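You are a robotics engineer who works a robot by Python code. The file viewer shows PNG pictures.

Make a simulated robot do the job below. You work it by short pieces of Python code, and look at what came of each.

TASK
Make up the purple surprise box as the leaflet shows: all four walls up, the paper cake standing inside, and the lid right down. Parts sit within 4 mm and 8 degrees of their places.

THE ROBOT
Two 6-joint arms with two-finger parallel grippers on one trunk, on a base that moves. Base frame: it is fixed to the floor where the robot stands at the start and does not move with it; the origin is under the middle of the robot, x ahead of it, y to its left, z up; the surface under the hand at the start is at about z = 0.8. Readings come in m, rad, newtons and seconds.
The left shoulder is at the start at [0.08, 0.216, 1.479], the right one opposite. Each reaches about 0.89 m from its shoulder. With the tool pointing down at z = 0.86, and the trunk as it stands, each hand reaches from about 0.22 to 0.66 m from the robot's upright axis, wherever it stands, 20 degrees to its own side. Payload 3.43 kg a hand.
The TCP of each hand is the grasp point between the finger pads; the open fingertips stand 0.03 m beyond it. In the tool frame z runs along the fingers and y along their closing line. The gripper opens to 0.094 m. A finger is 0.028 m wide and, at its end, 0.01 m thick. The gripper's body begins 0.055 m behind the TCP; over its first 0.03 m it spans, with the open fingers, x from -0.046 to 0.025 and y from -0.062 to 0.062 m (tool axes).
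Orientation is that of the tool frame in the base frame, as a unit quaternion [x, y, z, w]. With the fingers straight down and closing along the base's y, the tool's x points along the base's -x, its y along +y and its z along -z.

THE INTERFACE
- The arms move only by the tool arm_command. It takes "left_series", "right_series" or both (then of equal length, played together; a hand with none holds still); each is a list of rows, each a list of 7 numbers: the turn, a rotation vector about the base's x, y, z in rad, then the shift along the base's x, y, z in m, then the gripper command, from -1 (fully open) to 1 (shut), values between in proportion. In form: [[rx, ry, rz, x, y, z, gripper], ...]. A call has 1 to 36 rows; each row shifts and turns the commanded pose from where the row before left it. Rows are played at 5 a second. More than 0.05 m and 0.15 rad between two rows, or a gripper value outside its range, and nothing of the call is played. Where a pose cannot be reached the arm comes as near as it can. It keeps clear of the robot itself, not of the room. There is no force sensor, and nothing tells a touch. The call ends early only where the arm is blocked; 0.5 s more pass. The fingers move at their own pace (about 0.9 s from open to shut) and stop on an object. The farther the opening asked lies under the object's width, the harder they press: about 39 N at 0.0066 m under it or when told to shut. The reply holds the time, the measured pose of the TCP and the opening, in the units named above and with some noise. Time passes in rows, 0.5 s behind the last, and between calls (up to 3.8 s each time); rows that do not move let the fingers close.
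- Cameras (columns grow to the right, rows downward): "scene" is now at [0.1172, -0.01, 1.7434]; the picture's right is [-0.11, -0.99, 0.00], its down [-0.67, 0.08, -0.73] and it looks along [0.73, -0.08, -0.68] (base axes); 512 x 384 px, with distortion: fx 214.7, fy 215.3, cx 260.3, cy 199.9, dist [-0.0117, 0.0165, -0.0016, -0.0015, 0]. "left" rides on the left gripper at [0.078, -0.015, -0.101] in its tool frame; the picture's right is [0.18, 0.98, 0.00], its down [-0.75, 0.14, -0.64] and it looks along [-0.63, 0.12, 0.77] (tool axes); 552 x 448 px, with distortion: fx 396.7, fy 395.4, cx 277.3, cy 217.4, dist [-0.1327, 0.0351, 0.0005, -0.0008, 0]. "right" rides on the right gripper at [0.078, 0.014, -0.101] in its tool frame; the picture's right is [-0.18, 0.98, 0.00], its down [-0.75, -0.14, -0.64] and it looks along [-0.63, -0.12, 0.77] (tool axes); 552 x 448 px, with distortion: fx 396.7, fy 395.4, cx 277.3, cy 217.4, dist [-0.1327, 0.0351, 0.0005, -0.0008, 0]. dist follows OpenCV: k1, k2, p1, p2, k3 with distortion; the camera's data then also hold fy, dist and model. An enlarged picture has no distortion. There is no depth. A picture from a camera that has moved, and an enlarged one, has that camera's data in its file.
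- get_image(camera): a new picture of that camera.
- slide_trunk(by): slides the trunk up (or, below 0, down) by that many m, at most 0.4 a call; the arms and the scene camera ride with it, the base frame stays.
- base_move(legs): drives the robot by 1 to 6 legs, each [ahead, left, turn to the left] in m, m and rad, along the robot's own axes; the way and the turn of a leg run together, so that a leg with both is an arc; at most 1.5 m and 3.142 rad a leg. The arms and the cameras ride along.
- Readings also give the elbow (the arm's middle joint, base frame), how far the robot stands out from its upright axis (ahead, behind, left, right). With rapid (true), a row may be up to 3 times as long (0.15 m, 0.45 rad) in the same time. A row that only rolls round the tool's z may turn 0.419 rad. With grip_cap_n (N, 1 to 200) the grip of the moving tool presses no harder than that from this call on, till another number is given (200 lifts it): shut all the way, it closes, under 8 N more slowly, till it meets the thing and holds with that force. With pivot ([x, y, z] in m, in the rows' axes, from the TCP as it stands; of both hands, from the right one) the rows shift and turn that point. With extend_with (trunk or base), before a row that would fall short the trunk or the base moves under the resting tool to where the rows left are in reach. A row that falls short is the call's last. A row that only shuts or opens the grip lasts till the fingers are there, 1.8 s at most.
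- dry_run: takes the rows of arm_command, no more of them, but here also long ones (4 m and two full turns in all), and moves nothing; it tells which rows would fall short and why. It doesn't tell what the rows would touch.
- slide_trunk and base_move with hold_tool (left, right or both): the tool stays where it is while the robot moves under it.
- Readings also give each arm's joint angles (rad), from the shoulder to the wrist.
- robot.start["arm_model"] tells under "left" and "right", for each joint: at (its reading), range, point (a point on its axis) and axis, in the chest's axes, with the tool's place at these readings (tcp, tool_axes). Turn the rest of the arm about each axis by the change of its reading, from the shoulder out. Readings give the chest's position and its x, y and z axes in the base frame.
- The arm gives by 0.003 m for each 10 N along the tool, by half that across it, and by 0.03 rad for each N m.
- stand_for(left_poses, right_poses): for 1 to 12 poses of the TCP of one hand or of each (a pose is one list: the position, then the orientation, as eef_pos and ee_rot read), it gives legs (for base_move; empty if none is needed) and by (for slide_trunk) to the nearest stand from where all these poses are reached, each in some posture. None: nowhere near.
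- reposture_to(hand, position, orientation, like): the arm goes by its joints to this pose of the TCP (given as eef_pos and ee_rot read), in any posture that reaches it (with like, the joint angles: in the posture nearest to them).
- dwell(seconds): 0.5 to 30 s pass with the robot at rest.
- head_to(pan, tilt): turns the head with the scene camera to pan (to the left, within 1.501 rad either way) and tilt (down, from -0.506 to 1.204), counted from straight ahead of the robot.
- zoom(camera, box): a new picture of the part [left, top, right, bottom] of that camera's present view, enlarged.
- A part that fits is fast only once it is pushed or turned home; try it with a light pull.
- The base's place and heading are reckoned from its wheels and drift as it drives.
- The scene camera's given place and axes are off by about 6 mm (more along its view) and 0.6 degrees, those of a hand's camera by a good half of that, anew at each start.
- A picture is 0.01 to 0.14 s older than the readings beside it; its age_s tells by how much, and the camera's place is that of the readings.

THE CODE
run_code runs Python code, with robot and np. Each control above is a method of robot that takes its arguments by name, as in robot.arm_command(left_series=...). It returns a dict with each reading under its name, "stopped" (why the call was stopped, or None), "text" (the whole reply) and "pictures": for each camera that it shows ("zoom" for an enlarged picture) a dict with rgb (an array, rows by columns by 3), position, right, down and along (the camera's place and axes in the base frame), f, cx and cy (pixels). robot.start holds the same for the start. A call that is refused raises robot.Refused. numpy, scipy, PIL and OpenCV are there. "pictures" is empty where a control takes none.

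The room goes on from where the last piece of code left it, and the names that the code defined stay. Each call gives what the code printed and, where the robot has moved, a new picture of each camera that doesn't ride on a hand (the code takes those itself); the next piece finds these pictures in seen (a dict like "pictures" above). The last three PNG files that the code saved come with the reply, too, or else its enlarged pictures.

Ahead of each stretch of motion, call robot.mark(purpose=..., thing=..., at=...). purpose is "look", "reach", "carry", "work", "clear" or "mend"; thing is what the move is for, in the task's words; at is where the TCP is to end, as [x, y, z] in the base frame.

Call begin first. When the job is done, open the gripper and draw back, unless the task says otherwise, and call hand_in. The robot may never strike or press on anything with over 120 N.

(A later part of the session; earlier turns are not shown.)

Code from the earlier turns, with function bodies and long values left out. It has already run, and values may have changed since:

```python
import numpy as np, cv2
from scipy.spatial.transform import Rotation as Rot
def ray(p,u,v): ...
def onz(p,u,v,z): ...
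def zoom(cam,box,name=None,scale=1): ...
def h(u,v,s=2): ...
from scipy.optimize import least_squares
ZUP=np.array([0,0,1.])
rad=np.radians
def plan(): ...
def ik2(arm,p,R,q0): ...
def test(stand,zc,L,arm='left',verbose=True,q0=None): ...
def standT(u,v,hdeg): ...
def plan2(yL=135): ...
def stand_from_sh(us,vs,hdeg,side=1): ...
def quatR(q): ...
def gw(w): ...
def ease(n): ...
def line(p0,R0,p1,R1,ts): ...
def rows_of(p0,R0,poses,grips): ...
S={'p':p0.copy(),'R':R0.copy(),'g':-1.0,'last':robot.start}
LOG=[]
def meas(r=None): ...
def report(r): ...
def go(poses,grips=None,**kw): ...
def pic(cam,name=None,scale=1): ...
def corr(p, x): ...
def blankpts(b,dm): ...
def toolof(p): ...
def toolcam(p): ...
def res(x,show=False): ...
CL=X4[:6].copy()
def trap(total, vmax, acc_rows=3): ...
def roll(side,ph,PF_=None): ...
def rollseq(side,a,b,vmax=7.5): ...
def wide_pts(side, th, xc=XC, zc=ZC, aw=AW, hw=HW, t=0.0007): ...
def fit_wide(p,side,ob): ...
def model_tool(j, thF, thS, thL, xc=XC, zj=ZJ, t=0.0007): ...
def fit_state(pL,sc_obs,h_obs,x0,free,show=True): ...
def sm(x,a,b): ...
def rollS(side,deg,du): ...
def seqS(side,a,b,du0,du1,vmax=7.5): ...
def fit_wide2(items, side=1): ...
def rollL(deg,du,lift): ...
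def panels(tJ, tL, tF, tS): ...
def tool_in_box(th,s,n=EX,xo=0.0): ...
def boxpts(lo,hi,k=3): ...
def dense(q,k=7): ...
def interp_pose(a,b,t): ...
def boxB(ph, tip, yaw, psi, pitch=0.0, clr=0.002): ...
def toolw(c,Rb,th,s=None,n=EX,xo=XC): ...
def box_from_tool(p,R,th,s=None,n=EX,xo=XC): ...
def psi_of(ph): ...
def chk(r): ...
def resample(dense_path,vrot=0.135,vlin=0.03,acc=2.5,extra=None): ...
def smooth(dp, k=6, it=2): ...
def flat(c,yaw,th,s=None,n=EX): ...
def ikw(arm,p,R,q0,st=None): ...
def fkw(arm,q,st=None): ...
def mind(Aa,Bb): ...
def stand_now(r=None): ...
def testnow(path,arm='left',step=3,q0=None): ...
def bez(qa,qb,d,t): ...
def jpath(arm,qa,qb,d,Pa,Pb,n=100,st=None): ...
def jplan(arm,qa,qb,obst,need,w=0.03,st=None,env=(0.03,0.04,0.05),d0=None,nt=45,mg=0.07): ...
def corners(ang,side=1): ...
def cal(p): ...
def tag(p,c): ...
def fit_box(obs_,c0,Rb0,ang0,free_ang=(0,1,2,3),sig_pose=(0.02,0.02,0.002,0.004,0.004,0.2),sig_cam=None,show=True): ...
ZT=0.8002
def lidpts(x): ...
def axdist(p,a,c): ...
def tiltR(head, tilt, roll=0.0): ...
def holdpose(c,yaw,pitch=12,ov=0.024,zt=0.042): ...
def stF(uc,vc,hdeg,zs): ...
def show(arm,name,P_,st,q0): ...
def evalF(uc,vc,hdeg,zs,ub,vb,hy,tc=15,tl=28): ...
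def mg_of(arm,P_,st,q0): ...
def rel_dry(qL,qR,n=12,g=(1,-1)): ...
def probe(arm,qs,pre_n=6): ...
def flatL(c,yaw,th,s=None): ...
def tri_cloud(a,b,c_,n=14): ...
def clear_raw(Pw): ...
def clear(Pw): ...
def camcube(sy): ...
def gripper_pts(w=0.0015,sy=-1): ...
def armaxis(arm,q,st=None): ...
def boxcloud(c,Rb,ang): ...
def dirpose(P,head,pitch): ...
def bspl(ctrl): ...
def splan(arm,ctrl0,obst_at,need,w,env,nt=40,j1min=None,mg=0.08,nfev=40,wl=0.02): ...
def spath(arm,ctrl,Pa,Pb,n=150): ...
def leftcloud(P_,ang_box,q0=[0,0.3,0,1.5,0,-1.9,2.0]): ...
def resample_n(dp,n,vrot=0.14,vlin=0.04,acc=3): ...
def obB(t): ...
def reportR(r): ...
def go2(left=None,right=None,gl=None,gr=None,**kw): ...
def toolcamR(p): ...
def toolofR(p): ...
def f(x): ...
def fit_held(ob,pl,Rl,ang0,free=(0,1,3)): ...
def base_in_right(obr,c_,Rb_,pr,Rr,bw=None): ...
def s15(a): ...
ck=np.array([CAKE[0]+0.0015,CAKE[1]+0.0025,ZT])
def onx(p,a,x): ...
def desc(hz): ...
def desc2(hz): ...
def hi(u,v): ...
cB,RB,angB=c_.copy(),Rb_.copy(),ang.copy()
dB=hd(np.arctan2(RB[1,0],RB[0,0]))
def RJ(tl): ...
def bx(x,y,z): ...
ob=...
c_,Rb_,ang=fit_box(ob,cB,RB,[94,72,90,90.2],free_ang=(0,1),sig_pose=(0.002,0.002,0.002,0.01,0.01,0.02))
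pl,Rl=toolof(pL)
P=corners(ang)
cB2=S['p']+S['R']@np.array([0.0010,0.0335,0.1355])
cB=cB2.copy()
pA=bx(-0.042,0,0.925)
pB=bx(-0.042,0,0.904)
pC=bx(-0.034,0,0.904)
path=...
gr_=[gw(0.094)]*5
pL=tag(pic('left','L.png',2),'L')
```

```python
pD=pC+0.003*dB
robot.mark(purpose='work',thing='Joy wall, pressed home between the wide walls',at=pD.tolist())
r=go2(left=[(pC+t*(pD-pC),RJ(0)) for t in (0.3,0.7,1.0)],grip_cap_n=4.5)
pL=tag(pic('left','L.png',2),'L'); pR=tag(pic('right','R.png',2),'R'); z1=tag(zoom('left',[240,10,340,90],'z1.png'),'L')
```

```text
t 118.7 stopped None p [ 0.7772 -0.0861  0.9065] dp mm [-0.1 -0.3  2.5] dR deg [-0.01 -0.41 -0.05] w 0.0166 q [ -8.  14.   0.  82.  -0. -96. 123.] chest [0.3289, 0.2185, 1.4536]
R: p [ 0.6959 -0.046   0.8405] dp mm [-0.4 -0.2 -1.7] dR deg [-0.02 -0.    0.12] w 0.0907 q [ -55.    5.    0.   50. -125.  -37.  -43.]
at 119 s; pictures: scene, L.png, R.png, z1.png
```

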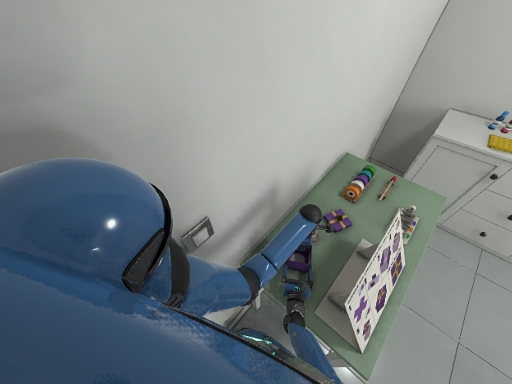

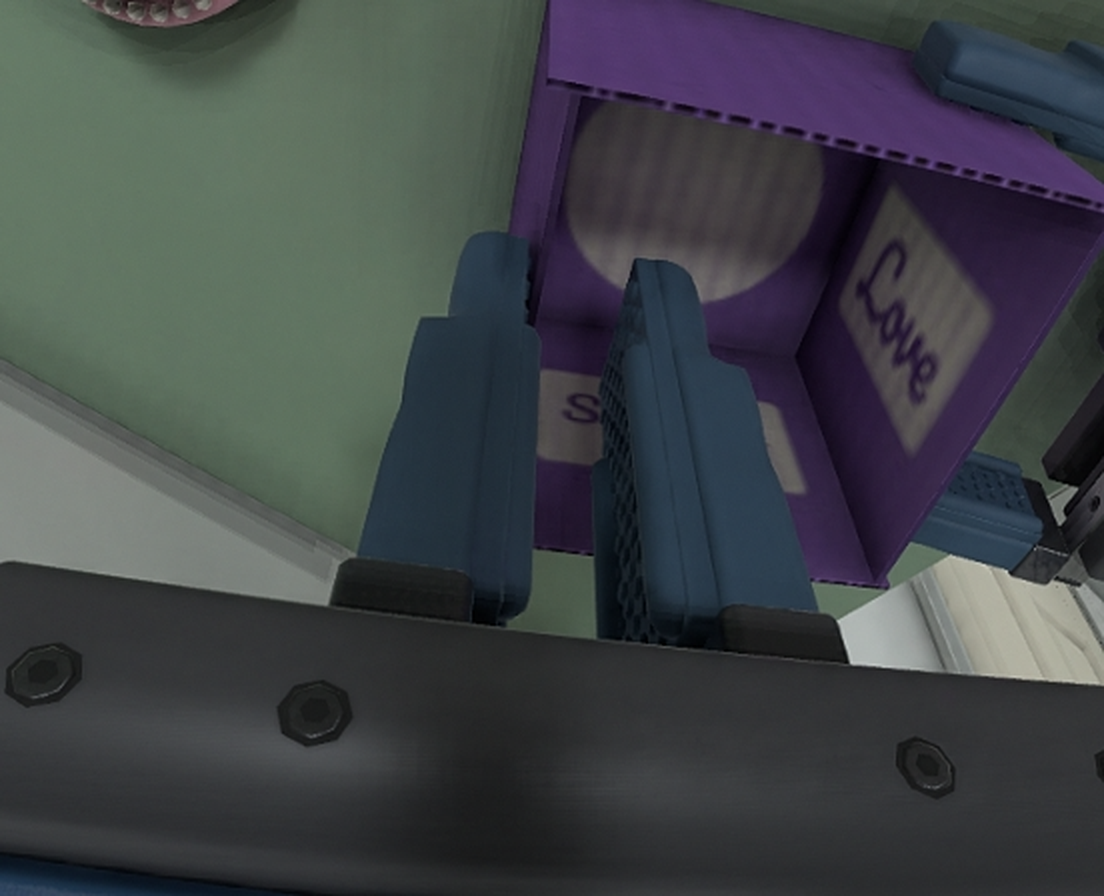

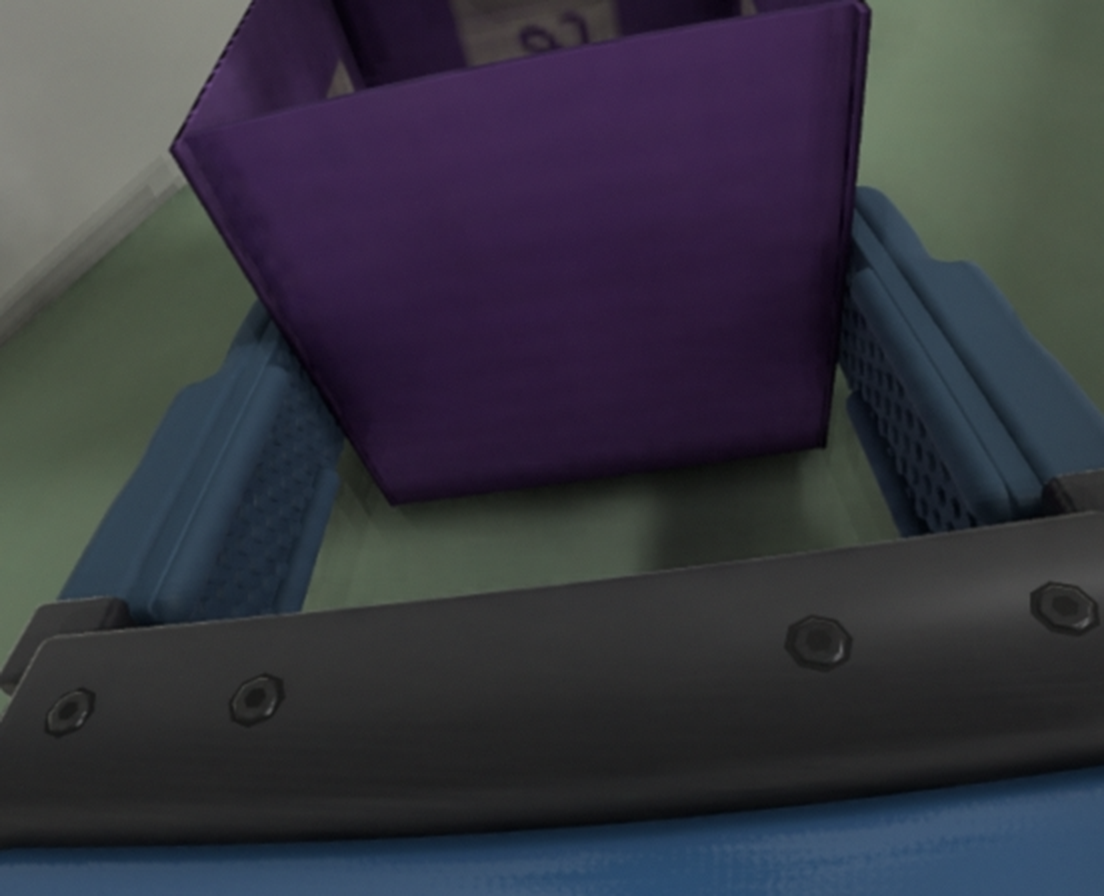

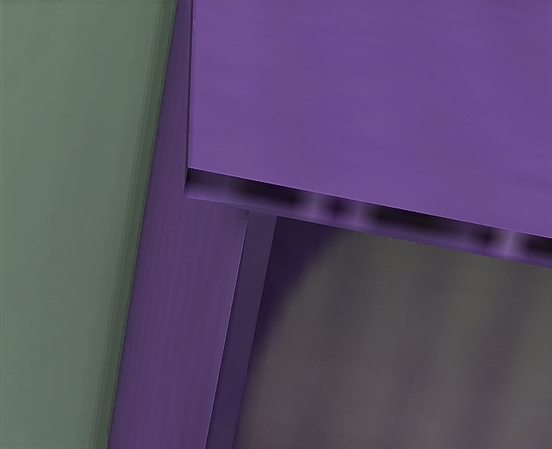

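```python
z2=tag(zoom('left',[390,240,490,320],'z2.png'),'L'); z3=tag(zoom('right',[60,20,160,100],'z3.png'),'R'); z4=tag(zoom('right',[380,0,480,80],'z4.png'),'R')
```

```text
at 119 s; pictures: z2.png, z3.png, z4.png
```

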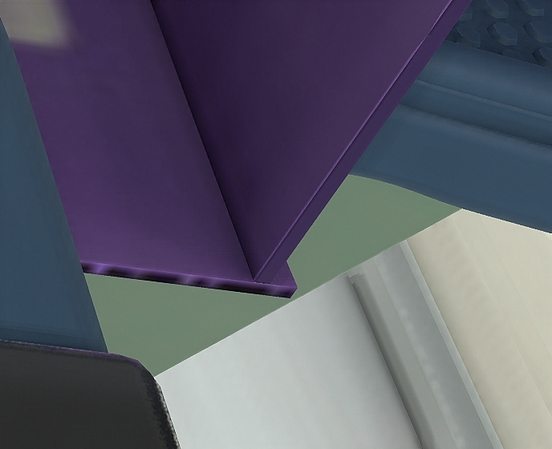

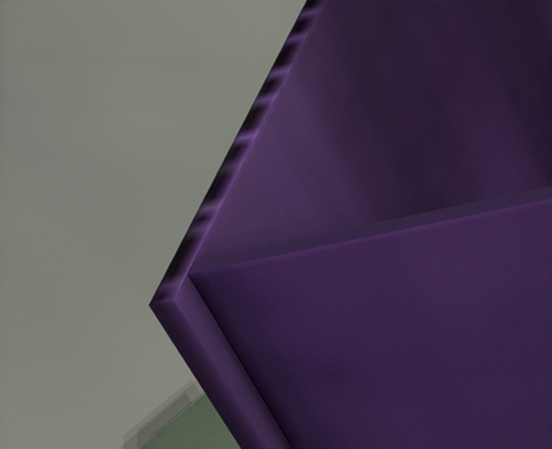

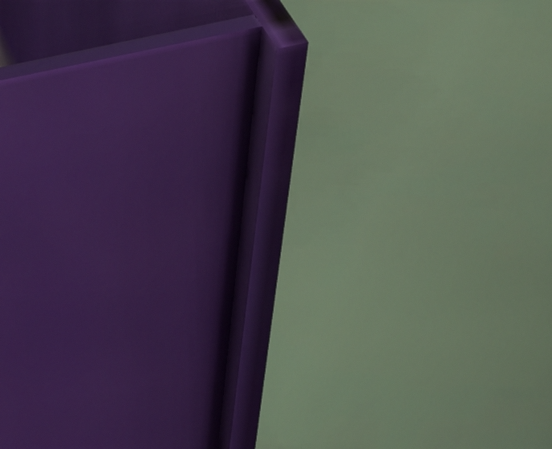

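```python
o,Rb=stand_now(); qL=np.array(S['last']['left_joint angles']); qR=np.array(S['last']['right_joint angles'])
_,_,J=fkw('left',qL,(o,Rb)); print('shoulder',J[1],'elbow',J[3],'wrist',J[5],np.linalg.norm(J[3]-J[1]),np.linalg.norm(J[5]-J[3]),np.linalg.norm(S['p']-J[5]))
hB=np.arctan2(dB[1],dB[0])
def Rcam(camdir,tilt=0.0):
    # tool down, camera toward heading camdir, tips leaning away from the camera by tilt
    return tiltR(camdir+np.pi,tilt)
print(Rcam(hB+rad(90)).round(2))
for cd in (90,60,45,30,0):
    for tl in (0,5,10):
        q=show('left','ck %d %d'%(cd,tl),(np.r_[ck[:2],0.858],Rcam(hB+rad(cd),tl)),(o,Rb),qL)
```

```text
shoulder [0.5462 0.2938 1.4538] elbow [0.6109 0.187  1.1116] wrist [ 0.7765 -0.0865  1.1107] 0.36432581571994044 0.3196975246959527 0.20669138450664562
[[-0.43 -0.9   0.  ]
 [-0.9   0.43  0.  ]
 [ 0.    0.   -1.  ]]
ck 90 0    [ -7.  41.  28.  -0. -70. 122.] err 0.0000 mg 26 elb [-0.15 -0.03  1.21] wr [-0.16 -0.32  1.06] grip [0.028 0.11  0.142] fa [0.263 0.16  0.227] ctr 0.39
ck 90 5    [ -9.  49.  12.  -5. -65. 126.] err 0.0015 mg 10 elb [-0.16 -0.06  1.25] wr [-0.17 -0.32  1.06] grip [0.027 0.114 0.131] fa [0.263 0.168 0.212] ctr 0.41
ck 90 10   [-10.  50.  12.  -9. -67. 129.] err 0.0097 mg 10 elb [-0.17 -0.06  1.25] wr [-0.18 -0.33  1.06] grip [0.026 0.118 0.12 ] fa [0.265 0.176 0.198] ctr 0.41
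ck 60 0    [ -7.  41.  29.  -0. -70.  92.] err 0.0000 mg 27 elb [-0.15 -0.03  1.21] wr [-0.16 -0.32  1.06] grip [0.028 0.117 0.134] fa [0.263 0.16  0.227] ctr 0.39
ck 60 5    [ -9.  42.  27.  -5. -70.  96.] err 0.0000 mg 25 elb [-0.16 -0.03  1.21] wr [-0.17 -0.32  1.06] grip [0.027 0.122 0.122] fa [0.262 0.168 0.209] ctr 0.39
ck 60 10   [-11.  44.  23. -11. -68. 100.] err 0.0000 mg 21 elb [-0.17 -0.04  1.22] wr [-0.19 -0.32  1.06] grip [0.026 0.128 0.111] fa [0.26  0.178 0.191] ctr 0.39
ck 45 0    [ -7.  41.  29.  -0. -70.  77.] err 0.0000 mg 27 elb [-0.15 -0.03  1.21] wr [-0.16 -0.32  1.06] grip [0.028 0.113 0.136] fa [0.263 0.16  0.227] ctr 0.39
ck 45 5    [ -9.  40.  31.  -5. -70.  80.] err 0.0000 mg 29 elb [-0.16 -0.02  1.2 ] wr [-0.17 -0.31  1.06] grip [0.027 0.118 0.129] fa [0.262 0.168 0.21 ] ctr 0.38
ck 45 10   [-11.  39.  33. -10. -70.  84.] err 0.0000 mg 31 elb [-0.17 -0.02  1.2 ] wr [-0.19 -0.31  1.06] grip [0.026 0.123 0.12 ] fa [0.26  0.176 0.192] ctr 0.37
ck 30 0    [ -7.  41.  29.  -0. -70.  62.] err 0.0000 mg 27 elb [-0.15 -0.03  1.21] wr [-0.16 -0.32  1.06] grip [0.028 0.111 0.137] fa [0.263 0.16  0.227] ctr 0.39
ck 30 5    [ -9.  38.  35.  -5. -71.  65.] err 0.0000 mg 33 elb [-0.16 -0.02  1.19] wr [-0.17 -0.31  1.06] grip [0.027 0.116 0.135] fa [0.262 0.167 0.211] ctr 0.37
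ck 30 10   [-10.  36.  39. -10. -70.  68.] err 0.0000 mg 37 elb [-0.17 -0.    1.18] wr [-0.19 -0.3   1.06] grip [0.026 0.12  0.134] fa [0.26  0.174 0.196] ctr 0.36
ck 0 0     [ -7.  41.  29.  -0. -70.  32.] err 0.0000 mg 27 elb [-0.15 -0.03  1.21] wr [-0.16 -0.32  1.06] grip [0.028 0.097 0.158] fa [0.263 0.16  0.227] ctr 0.39
ck 0 5     [ -8.  36.  39.  -3. -71.  34.] err 0.0000 mg 37 elb [-0.16 -0.    1.18] wr [-0.16 -0.3   1.06] grip [0.027 0.1   0.159] fa [0.262 0.164 0.218] ctr 0.37
ck 0 10    [ -9.  32.  46.  -6. -69.  36.] err 0.0000 mg 44 elb [-0.16  0.02  1.16] wr [-0.17 -0.29  1.06] grip [0.026 0.102 0.156] fa [0.26  0.167 0.209] ctr 0.35
at 119 s; pictures: none, as the robot has not moved
```

```python
p0,R0=S['p'],S['R']; RV=RJ(0)
way=[(p0,R0),(p0-0.003*dB+0.002*ZUP,RV),(np.r_[(p0-0.006*dB)[:2],0.95],RV),(np.r_[ck[:2],0.94],RV),(np.r_[ck[:2],0.915],RV)]
dp=[interp_pose(way[1],way[2],t) for t in np.linspace(0,1,15)]+[interp_pose(way[2],way[3],t) for t in np.linspace(0,1,35)[1:]]+[interp_pose(way[3],way[4],t) for t in np.linspace(0,1,8)[1:]]
path,idx=resample(smooth(dp,4,2),vlin=0.025)
path=[way[1]]+path; idx=np.r_[0,idx]
gr_=[gw(0.028+(0.062-0.028)*sm(i,0.3,0.9)) for i in idx]
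angB=np.array([91.8,92.2,90,90]); BC=boxcloud(cB,RB,angB)
for (p,R),g in zip(path,gr_): w=(1-g)/2*0.094; print((RB.T@(p-cB)).round(3),round(w,3),'box gap %.3f'%mind(gripper_pts(w)@R.T+p,BC))
robot.mark(purpose='reach',thing='paper cake',at=path[-1][0].tolist())
r=go2(left=path,gl=gr_,grip_cap_n=6)
pL=tag(pic('left','L.png',2),'L'); pR=tag(pic('right','R.png',2),'R'); z3=tag(zoom('right',[60,20,160,100],'z3.png'),'R')
```

```text
[-0.034  0.     0.104] 0.028 box gap 0.006
[-0.034  0.     0.108] 0.028 box gap 0.007
[-0.035  0.     0.123] 0.028 box gap 0.009
[-0.043  0.004  0.144] 0.028 box gap 0.029
[-0.064  0.015  0.145] 0.033 box gap 0.027
[-0.085  0.027  0.142] 0.043 box gap 0.025
[-0.106  0.039  0.14 ] 0.055 box gap 0.031
[-0.124  0.049  0.131] 0.062 box gap 0.039
[-0.128  0.051  0.117] 0.062 box gap 0.040
[-0.128  0.051  0.113] 0.062 box gap 0.040
t 121.1 stopped None p [ 0.8422 -0.1745  0.9148] dp mm [-0.3 -1.1 -0.2] dR deg [ 0.19  0.12 -0.3 ] w 0.0626 q [ -7.  35.   0.  51.   0. -86. 122.] chest [0.3291, 0.2185, 1.4536]
R: p [ 0.6963 -0.0466  0.8411] dp mm [ 0.  -0.8 -1.1] dR deg [-0.07  0.17  0.05] w 0.0906 q [ -55.    4.    0.   50. -124.  -36.  -43.]
at 121 s; pictures: scene, L.png, R.png, z3.png
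```

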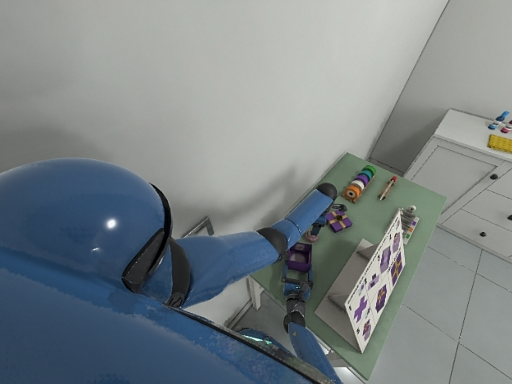

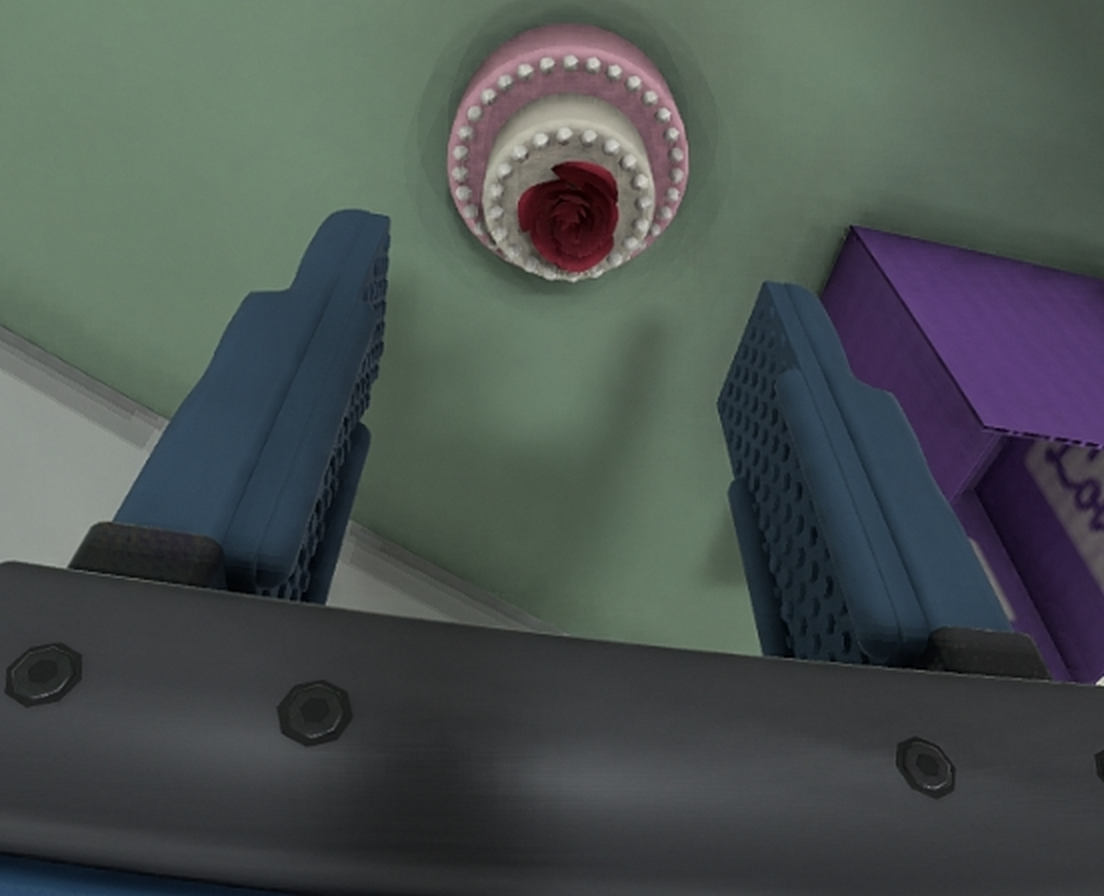

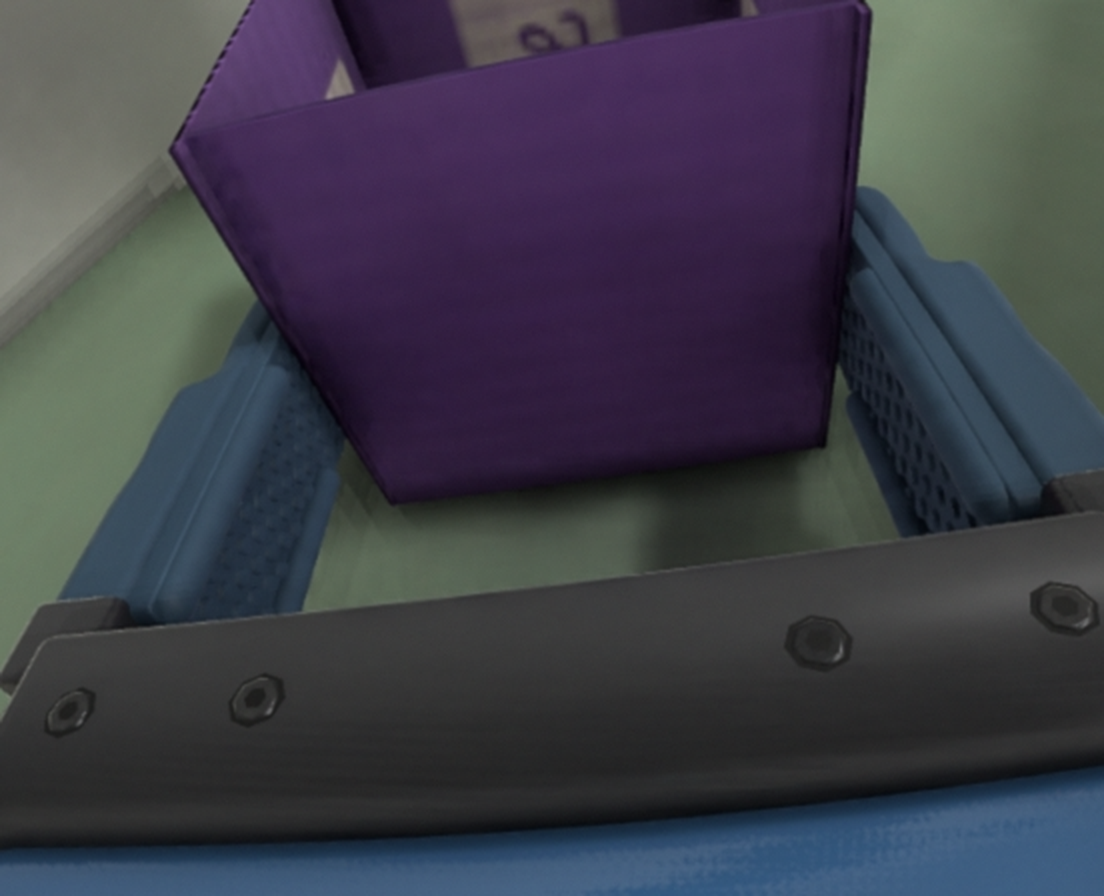

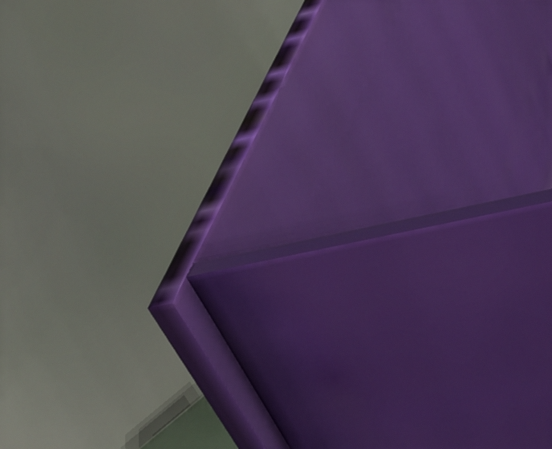

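```python
zc=tag(zoom('left',[195,5,375,151],'zc.png',2),'L'); zs=tag(zoom('scene',[270,200,360,290],'zs.png',2),'S')
print(zc['rgb'].shape,zc['f'],zc['cx'],zc['cy'])
```

```text
(449, 552, 3) 1137.3 251.9 640.9
at 121 s; pictures: zc.png, zs.png
```

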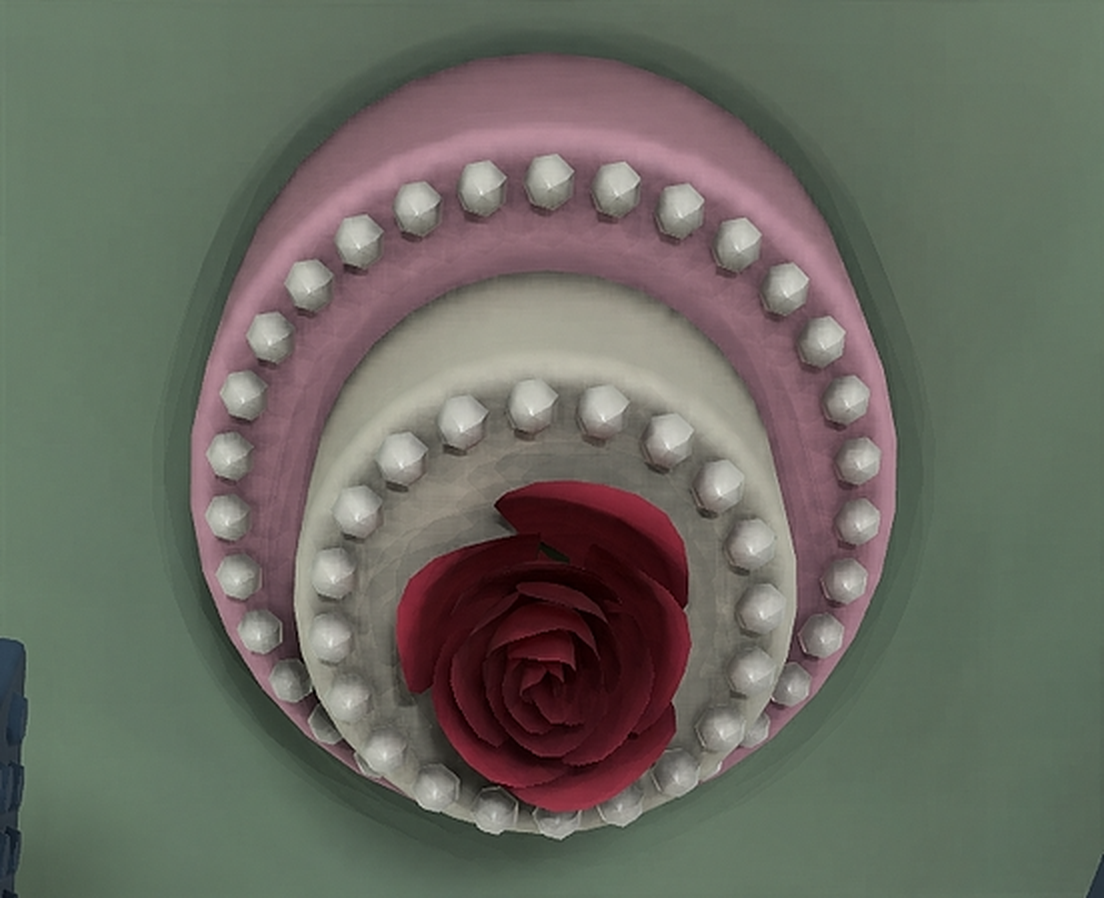

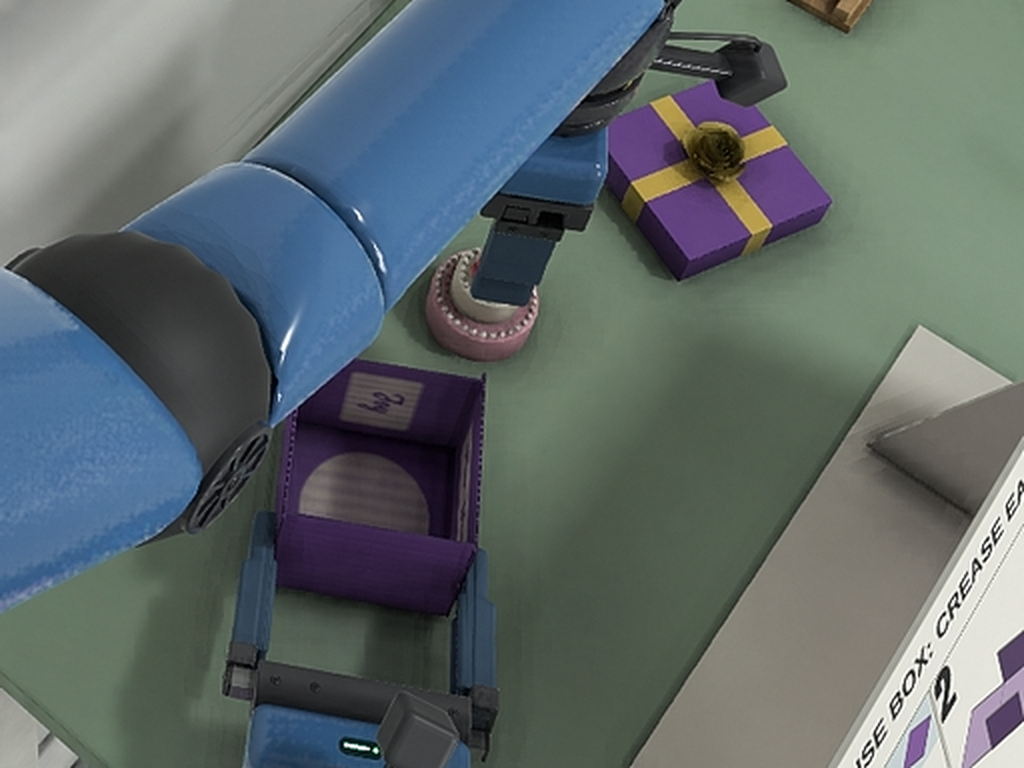

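```python
C0=[(548,55),(450,70),(640,68),(360,112),(730,108),(290,178),(800,175)]
C1=[(549,183),(481,189),(417,209),(358,242),(309,286),(269,338),(243,396),(228,457),(227,519),(238,577),(259,632),(291,680),(616,190),(680,211),(738,245),(785,289),(823,342),(846,401),(857,462),(857,523),(844,581),(822,636),(790,685)]
C2=[(548,271),(470,286),(625,284),(400,322),(695,322),(345,385),(750,385)]
C3=[(533,407),(463,422),(402,461),(357,512),(333,573),(331,638),(349,698),(386,750),(436,787),(495,810),(603,412),(667,441),(718,487),(750,545),(760,609),(750,672),(720,727),(676,771)]
zcc=cal(zc)
def f(x):
    r=[]
    for Cs,rr,zz in ((C0,x[2],0.0005),(C1,x[3],x[6]),(C2,x[4],x[7]),(C3,x[5],x[8])):
        r+=[np.linalg.norm(onz(zcc,*h(*a),ZT+zz)[:2]-x[:2])-rr for a in Cs]
    return np.r_[np.array(r)/0.0002,(x[6]-x[7]-0.0015)/0.0005,(x[2]-0.029)/0.0007]
s=least_squares(f,np.r_[ck[:2],0.029,0.026,0.019,0.016,0.026,0.025,0.046],x_scale=0.001); print(s.x,np.sqrt(np.diag(np.linalg.inv(s.jac.T@s.jac))),s.cost)
CKF=s.x.copy()
for a,zz in (((192,470),0.024),((897,470),0.024),((295,610),0.044),((797,610),0.044)): print(np.linalg.norm(onz(zcc,*h(*a),ZT+zz)[:2]-CKF[:2]))
pl,Rl=toolof(zc); print('in tool (picture pose)',Rl.T@(np.r_[CKF[:2],ZT]-pl),'in commanded',S['R'].T@(np.r_[CKF[:2],ZT]-S['p']))
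```

```text
[ 0.8405 -0.1735  0.0297  0.026   0.0193  0.0163  0.0245  0.0233  0.0447] [0.0001 0.0005 0.0004 0.0002 0.0002 0.0001 0.0013 0.0013 0.0011] 9.340004041403594
0.02899624680540535
0.02915929420795169
0.019048326868772496
0.019076777724077648
in tool (picture pose) [0.0022 0.0001 0.1165] in commanded [0.001  0.0018 0.1148]
at 121 s; pictures: none, as the robot has not moved
```

```python
pG=S['p']+RV@np.array([0.0022,0.0002,0.0560]); p0=S['p'].copy(); print(pG)
ts=[0.12,0.35,0.62,0.84,0.96,1.0]
path=[(np.r_[(p0+min(1,t*1.8)*(pG-p0))[:2],(p0+t*(pG-p0))[2]],RV) for t in ts]+[(pG,RV)]
gr_=[gw(w) for w in (0.062,0.06,0.056,0.052,0.049,0.047)]+[1.0]
robot.mark(purpose='reach',thing='paper cake',at=pG.tolist())
r=go2(left=path,gl=gr_,grip_cap_n=6)
pL=tag(pic('left','L.png',2),'L'); zc2=tag(zoom('left',[175,30,395,208],'zc.png',2),'L')
```

```text
[ 0.8414 -0.1752  0.859 ]
t 124.9 stopped None p [ 0.8413 -0.1751  0.8599] dp mm [-0.1  0.1  0.9] dR deg [ 0.    0.   -0.15] w 0.0369 q [ -7.  42.   0.  29.   0. -70. 122.] chest [0.3292, 0.2184, 1.4536]
R: p [ 0.6954 -0.0466  0.8413] dp mm [-0.9 -0.8 -0.9] dR deg [0.02 0.15 0.12] w 0.0906 q [ -55.    5.    0.   50. -125.  -36.  -43.]
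at 125 s; pictures: scene, L.png, zc.png
```

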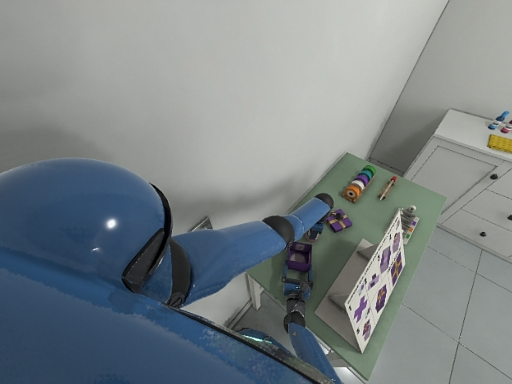

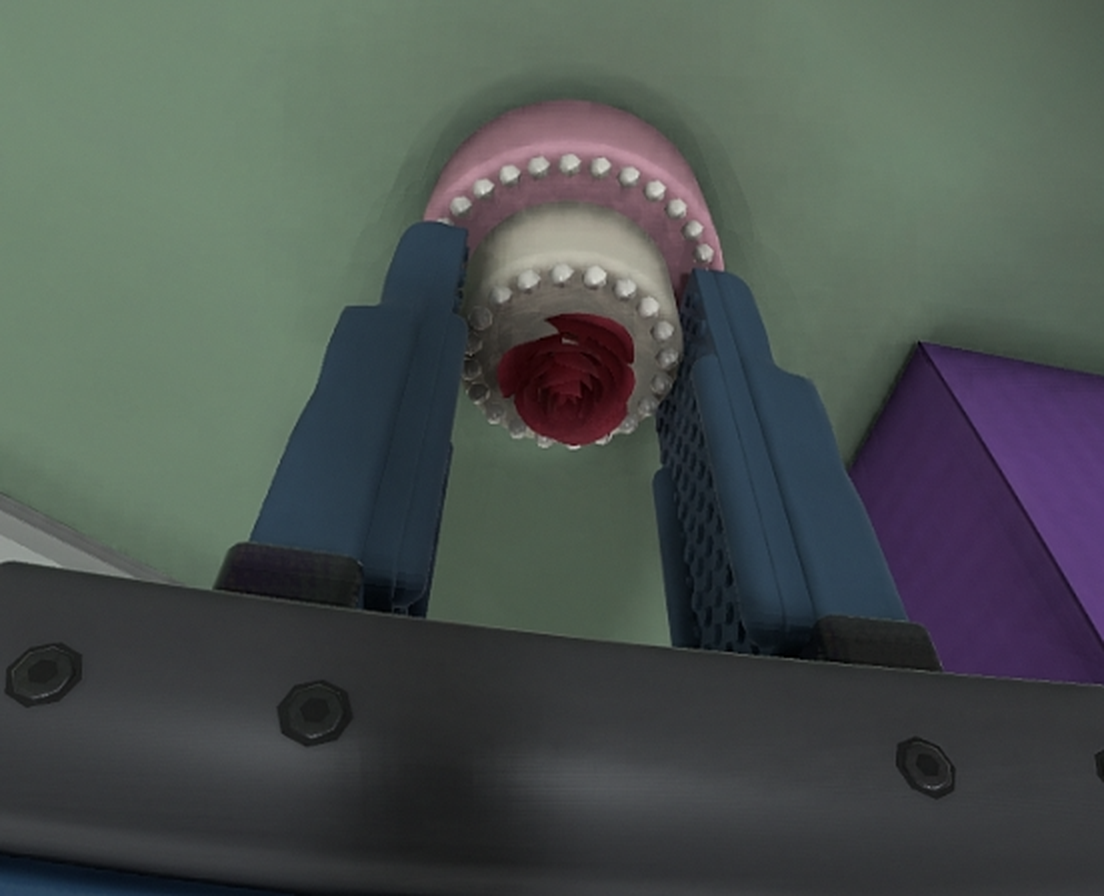

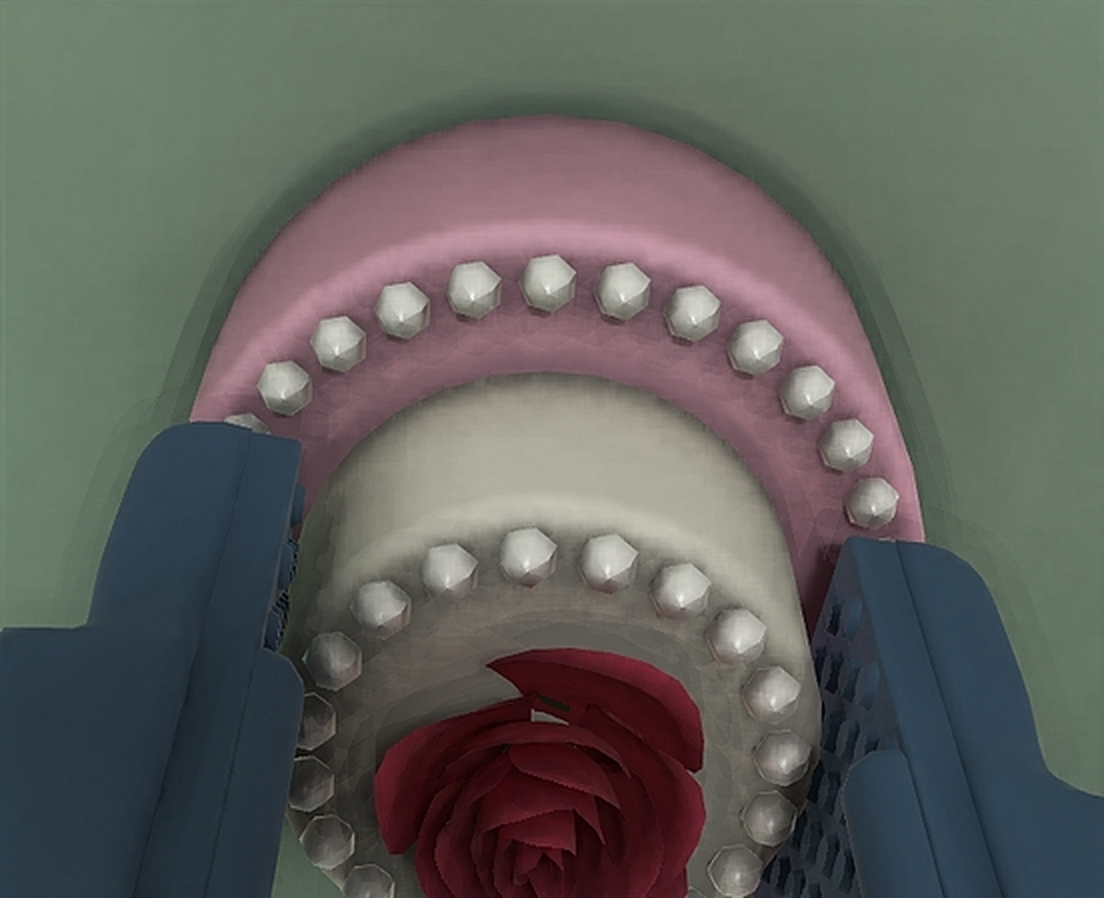

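```python
def cake_in_tool(z_,rings,x0=(0,0,0.058,0,0),free_tilt=False):
    c=corr(toolcam(z_),CL)
    def f(x):
        Rr=Rot.from_rotvec([x[3],x[4],0]).as_matrix(); up=-Rr[:,2]; r=[]
        for Cs,rr,zz in rings:
            cc=x[:3]+zz*up
            for a in Cs:
                o_,d_=ray(c,*h(*a)); X=o_+d_*((cc-o_)@up)/(d_@up); r.append(np.linalg.norm(X-cc)-rr)
        return np.r_[np.array(r)/0.0002,x[3:5]/(0.05 if free_tilt else 0.003)]
    s=least_squares(f,np.array(x0,float),x_scale=0.001); print('cake foot in tool',s.x[:3],'tilt',np.degrees(s.x[3:]).round(2),'sd',np.sqrt(np.diag(np.linalg.inv(s.jac.T@s.jac))),'cost %.1f'%s.cost); return s.x
D0=[(548,116),(450,127),(650,132),(350,175),(750,182),(270,244),(830,256)]
D1=[(548,283),(473,290),(402,311),(338,344),(284,387),(623,291),(692,313),(755,347),(806,392),(846,445),(871,503)]
D2=[(548,373),(470,381),(630,384),(400,412),(700,417),(760,475)]
D3=[(527,556),(449,572),(381,608),(332,661),(608,563),(681,591),(737,636),(771,694),(781,758),(769,818),(735,871),(327,841)]
RG=lambda A,B_,C_,D_:((A,CKF[2],0.0005),(B_,CKF[3],CKF[6]),(C_,CKF[4],CKF[7]),(D_,CKF[5],CKF[8]))
xk=cake_in_tool(zc2,RG(D0,D1,D2,D3))
p0=S['p'].copy(); pH=np.r_[(cB-RV@xk[:3])[:2],0.963]
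way=[(p0,RV),(np.r_[p0[:2],0.975],RV),(np.r_[pH[:2],0.968],RV),(pH,RV)]
dp=[interp_pose(way[0],way[1],t) for t in np.linspace(0,1,30)]+[interp_pose(way[1],way[2],t) for t in np.linspace(0,1,35)[1:]]+[way[3]]
path,idx=resample(smooth(dp,8,2),vlin=0.025)
CKt=np.array([[rr*np.cos(a),rr*np.sin(a),-zz] for rr,zz in ((0.0297,0),(0.0297,0.012),(0.0297,0.024)) for a in np.linspace(0,6.28,30)])+xk[:3]
for p,R in path: print((RB.T@(p-cB)).round(3),'cake-box %.3f'%mind(CKt@R.T+p,BC),'grip-box %.3f'%mind(gripper_pts(0.037)@R.T+p,BC))
testnow(path+[(np.r_[pH[:2],0.861],RV)],step=3)
print(robot.dry_run(left_series=rows_of(S['p'],S['R'],path,1.0))['text'])
```

```text
cake foot in tool [-0.0002  0.0001  0.0598] tilt [-0.13 -0.02] sd [0.0001 0.0001 0.0004 0.0024 0.0023] cost 3.9
[-0.127  0.053  0.061] cake-box 0.053 grip-box 0.035
[-0.127  0.053  0.076] cake-box 0.053 grip-box 0.048
[-0.127  0.053  0.101] cake-box 0.053 grip-box 0.049
[-0.127  0.053  0.126] cake-box 0.052 grip-box 0.053
[-0.123  0.052  0.15 ] cake-box 0.049 grip-box 0.058
[-0.107  0.045  0.166] cake-box 0.037 grip-box 0.059
[-0.085  0.036  0.17 ] cake-box 0.025 grip-box 0.053
[-0.062  0.027  0.169] cake-box 0.021 grip-box 0.051
[-0.039  0.017  0.168] cake-box 0.020 grip-box 0.051
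[-0.017  0.008  0.166] cake-box 0.018 grip-box 0.048
[-0.003  0.002  0.163] cake-box 0.018 grip-box 0.047
[0.    0.001 0.16 ] cake-box 0.018 grip-box 0.045
1         [ -7.  38.  39.  -0. -77. 122.] err 0.0000 mg 37 elb [-0.15 -0.02  1.19] wr [-0.16 -0.32  1.08]
4         [ -7.  33.  61.  -0. -94. 122.] err 0.0000 mg 21 elb [-0.15  0.01  1.17] wr [-0.16 -0.31  1.16]
7         [  -9.   22.   83.   -0. -105.  124.] err 0.0000 mg 10 elb [-0.16  0.07  1.13] wr [-0.17 -0.25  1.18]
10        [ -10.   12.   97.   -0. -108.  125.] err 0.0000 mg 7 elb [-0.16  0.13  1.11] wr [-0.18 -0.19  1.17]
end       [-10.  10.  80.  -0. -90. 125.] err 0.0000 mg 25 elb [-0.16  0.13  1.1 ] wr [-0.18 -0.18  1.07]
every row is in reach
at 125 s; pictures: scene
```

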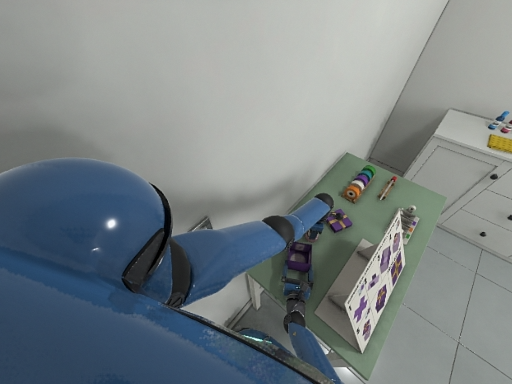

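```python
pM=np.r_[pH[:2],0.915]
way=[(p0,RV),(np.r_[p0[:2],0.975],RV),(np.r_[pH[:2],0.975],RV),(pM,RV)]
dp=[interp_pose(way[0],way[1],t) for t in np.linspace(0,1,30)]+[interp_pose(way[1],way[2],t) for t in np.linspace(0,1,35)[1:]]+[interp_pose(way[2],way[3],t) for t in np.linspace(0,1,17)[1:]]
path,idx=resample(smooth(dp,5,2),vlin=0.022)
print([round(mind(CKt@R.T+p,BC),3) for p,R in path]); print([round(mind(gripper_pts(0.037)@R.T+p,BC),3) for p,R in path])
d=robot.dry_run(left_series=rows_of(S['p'],S['R'],path,1.0))['text']; print(d); assert 'every row' in d
robot.mark(purpose='carry',thing='paper cake',at=pM.tolist())
r=go2(left=path,gl=1.0)
pL=tag(pic('left','L.png',2),'L'); pR=tag(pic('right','R.png',2),'R')
```

```text
[np.float64(0.053), np.float64(0.053), np.float64(0.053), np.float64(0.053), np.float64(0.053), np.float64(0.051), np.float64(0.041), np.float64(0.029), np.float64(0.025), np.float64(0.025), np.float64(0.025), np.float64(0.021), np.float64(0.012), np.float64(0.013), np.float64(0.012), np.float64(0.013)]
[np.float64(0.035), np.float64(0.046), np.float64(0.048), np.float64(0.053), np.float64(0.056), np.float64(0.064), np.float64(0.063), np.float64(0.056), np.float64(0.055), np.float64(0.055), np.float64(0.055), np.float64(0.051), np.float64(0.035), np.float64(0.017), np.float64(0.012), np.float64(0.013)]
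every row is in reach
t 128.4 stopped None p [ 0.7477 -0.0728  0.9156] dp mm [-1.6 -0.2  0.6] dR deg [ 0.    0.   -0.15] w 0.0369 q [ -10.   10.    0.   90.    0. -100.  125.] chest [0.3291, 0.2185, 1.4536]
R: p [ 0.6954 -0.0466  0.8413] dp mm [-0.9 -0.8 -0.9] dR deg [0.02 0.15 0.12] w 0.0906 q [ -55.    5.    0.   50. -125.  -36.  -43.]
at 128 s; pictures: scene, L.png, R.png
```

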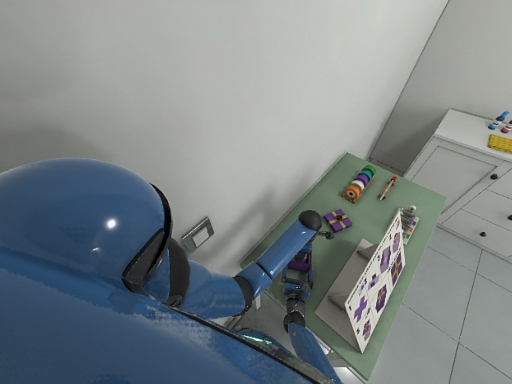

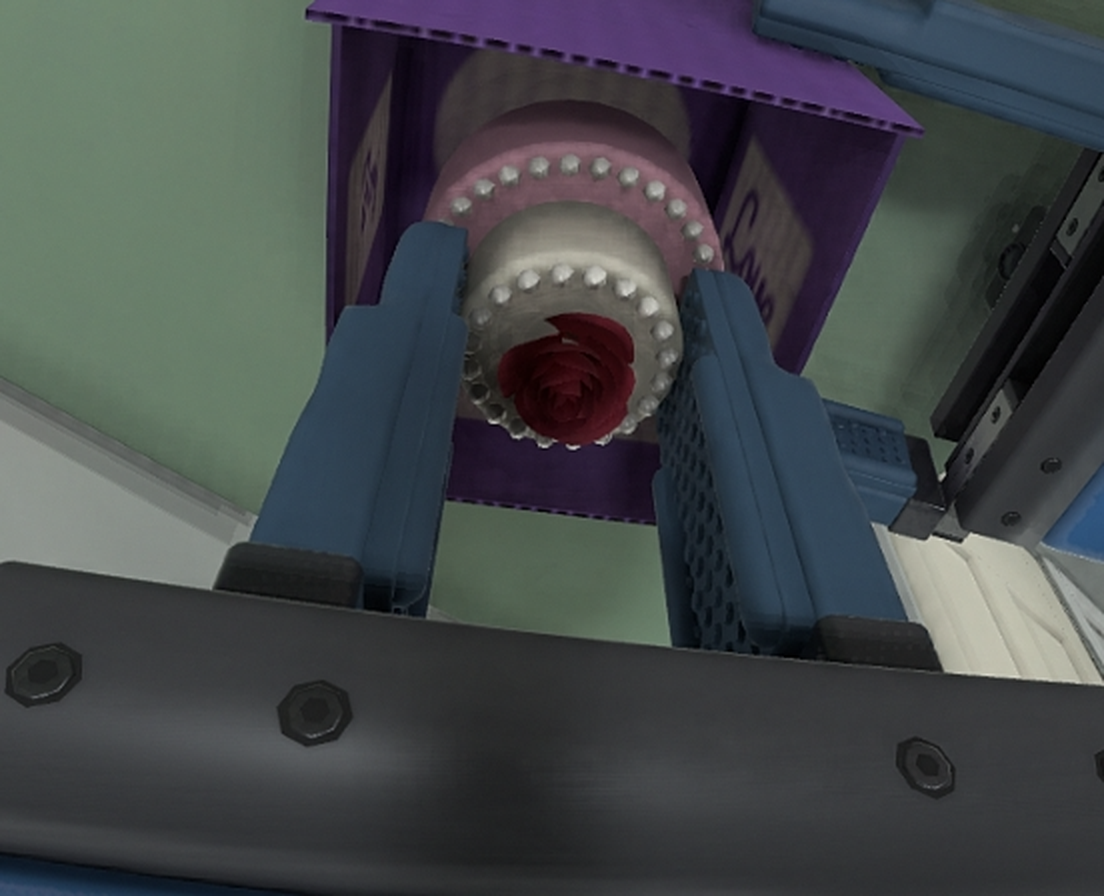

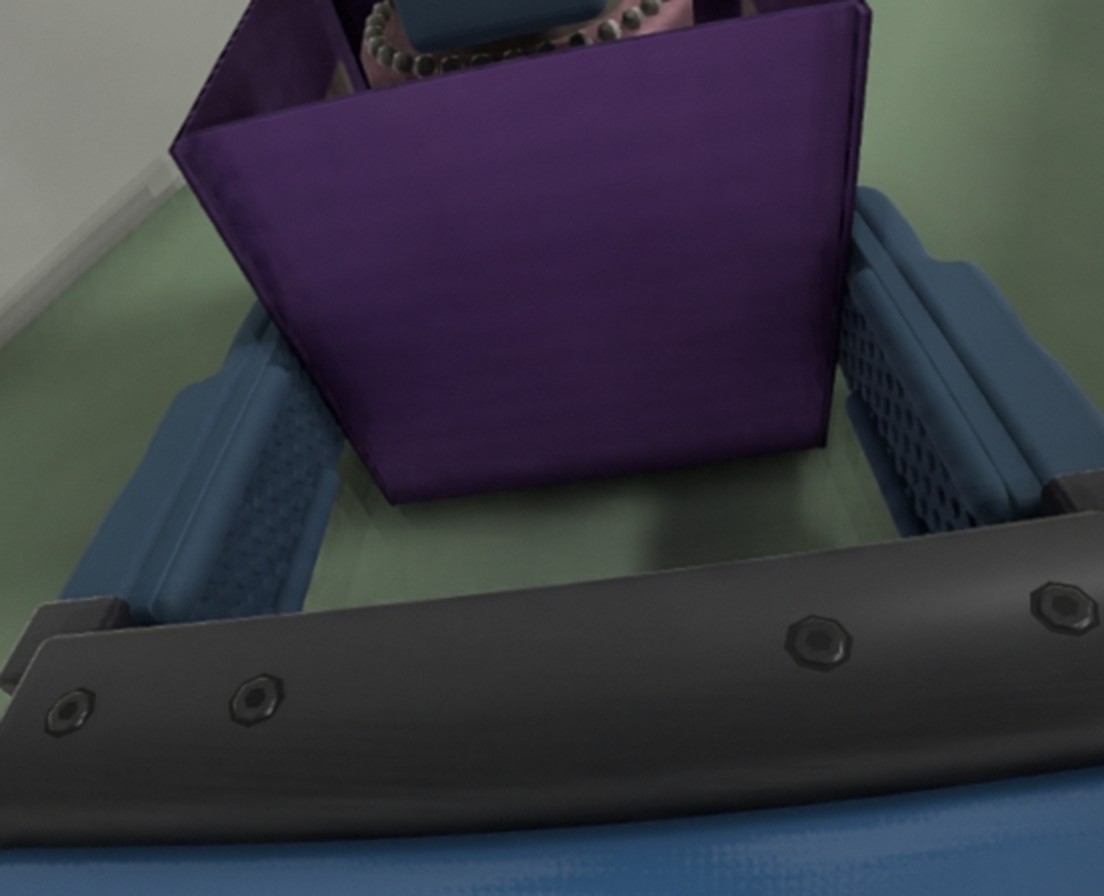

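```python
z1=tag(zoom('left',[135,0,235,81],'z1.png'),'L'); z2=tag(zoom('left',[390,20,490,101],'z2.png'),'L'); z3=tag(zoom('left',[215,200,345,305],'z3.png'),'L')
```

```text
at 128 s; pictures: z1.png, z2.png, z3.png
```

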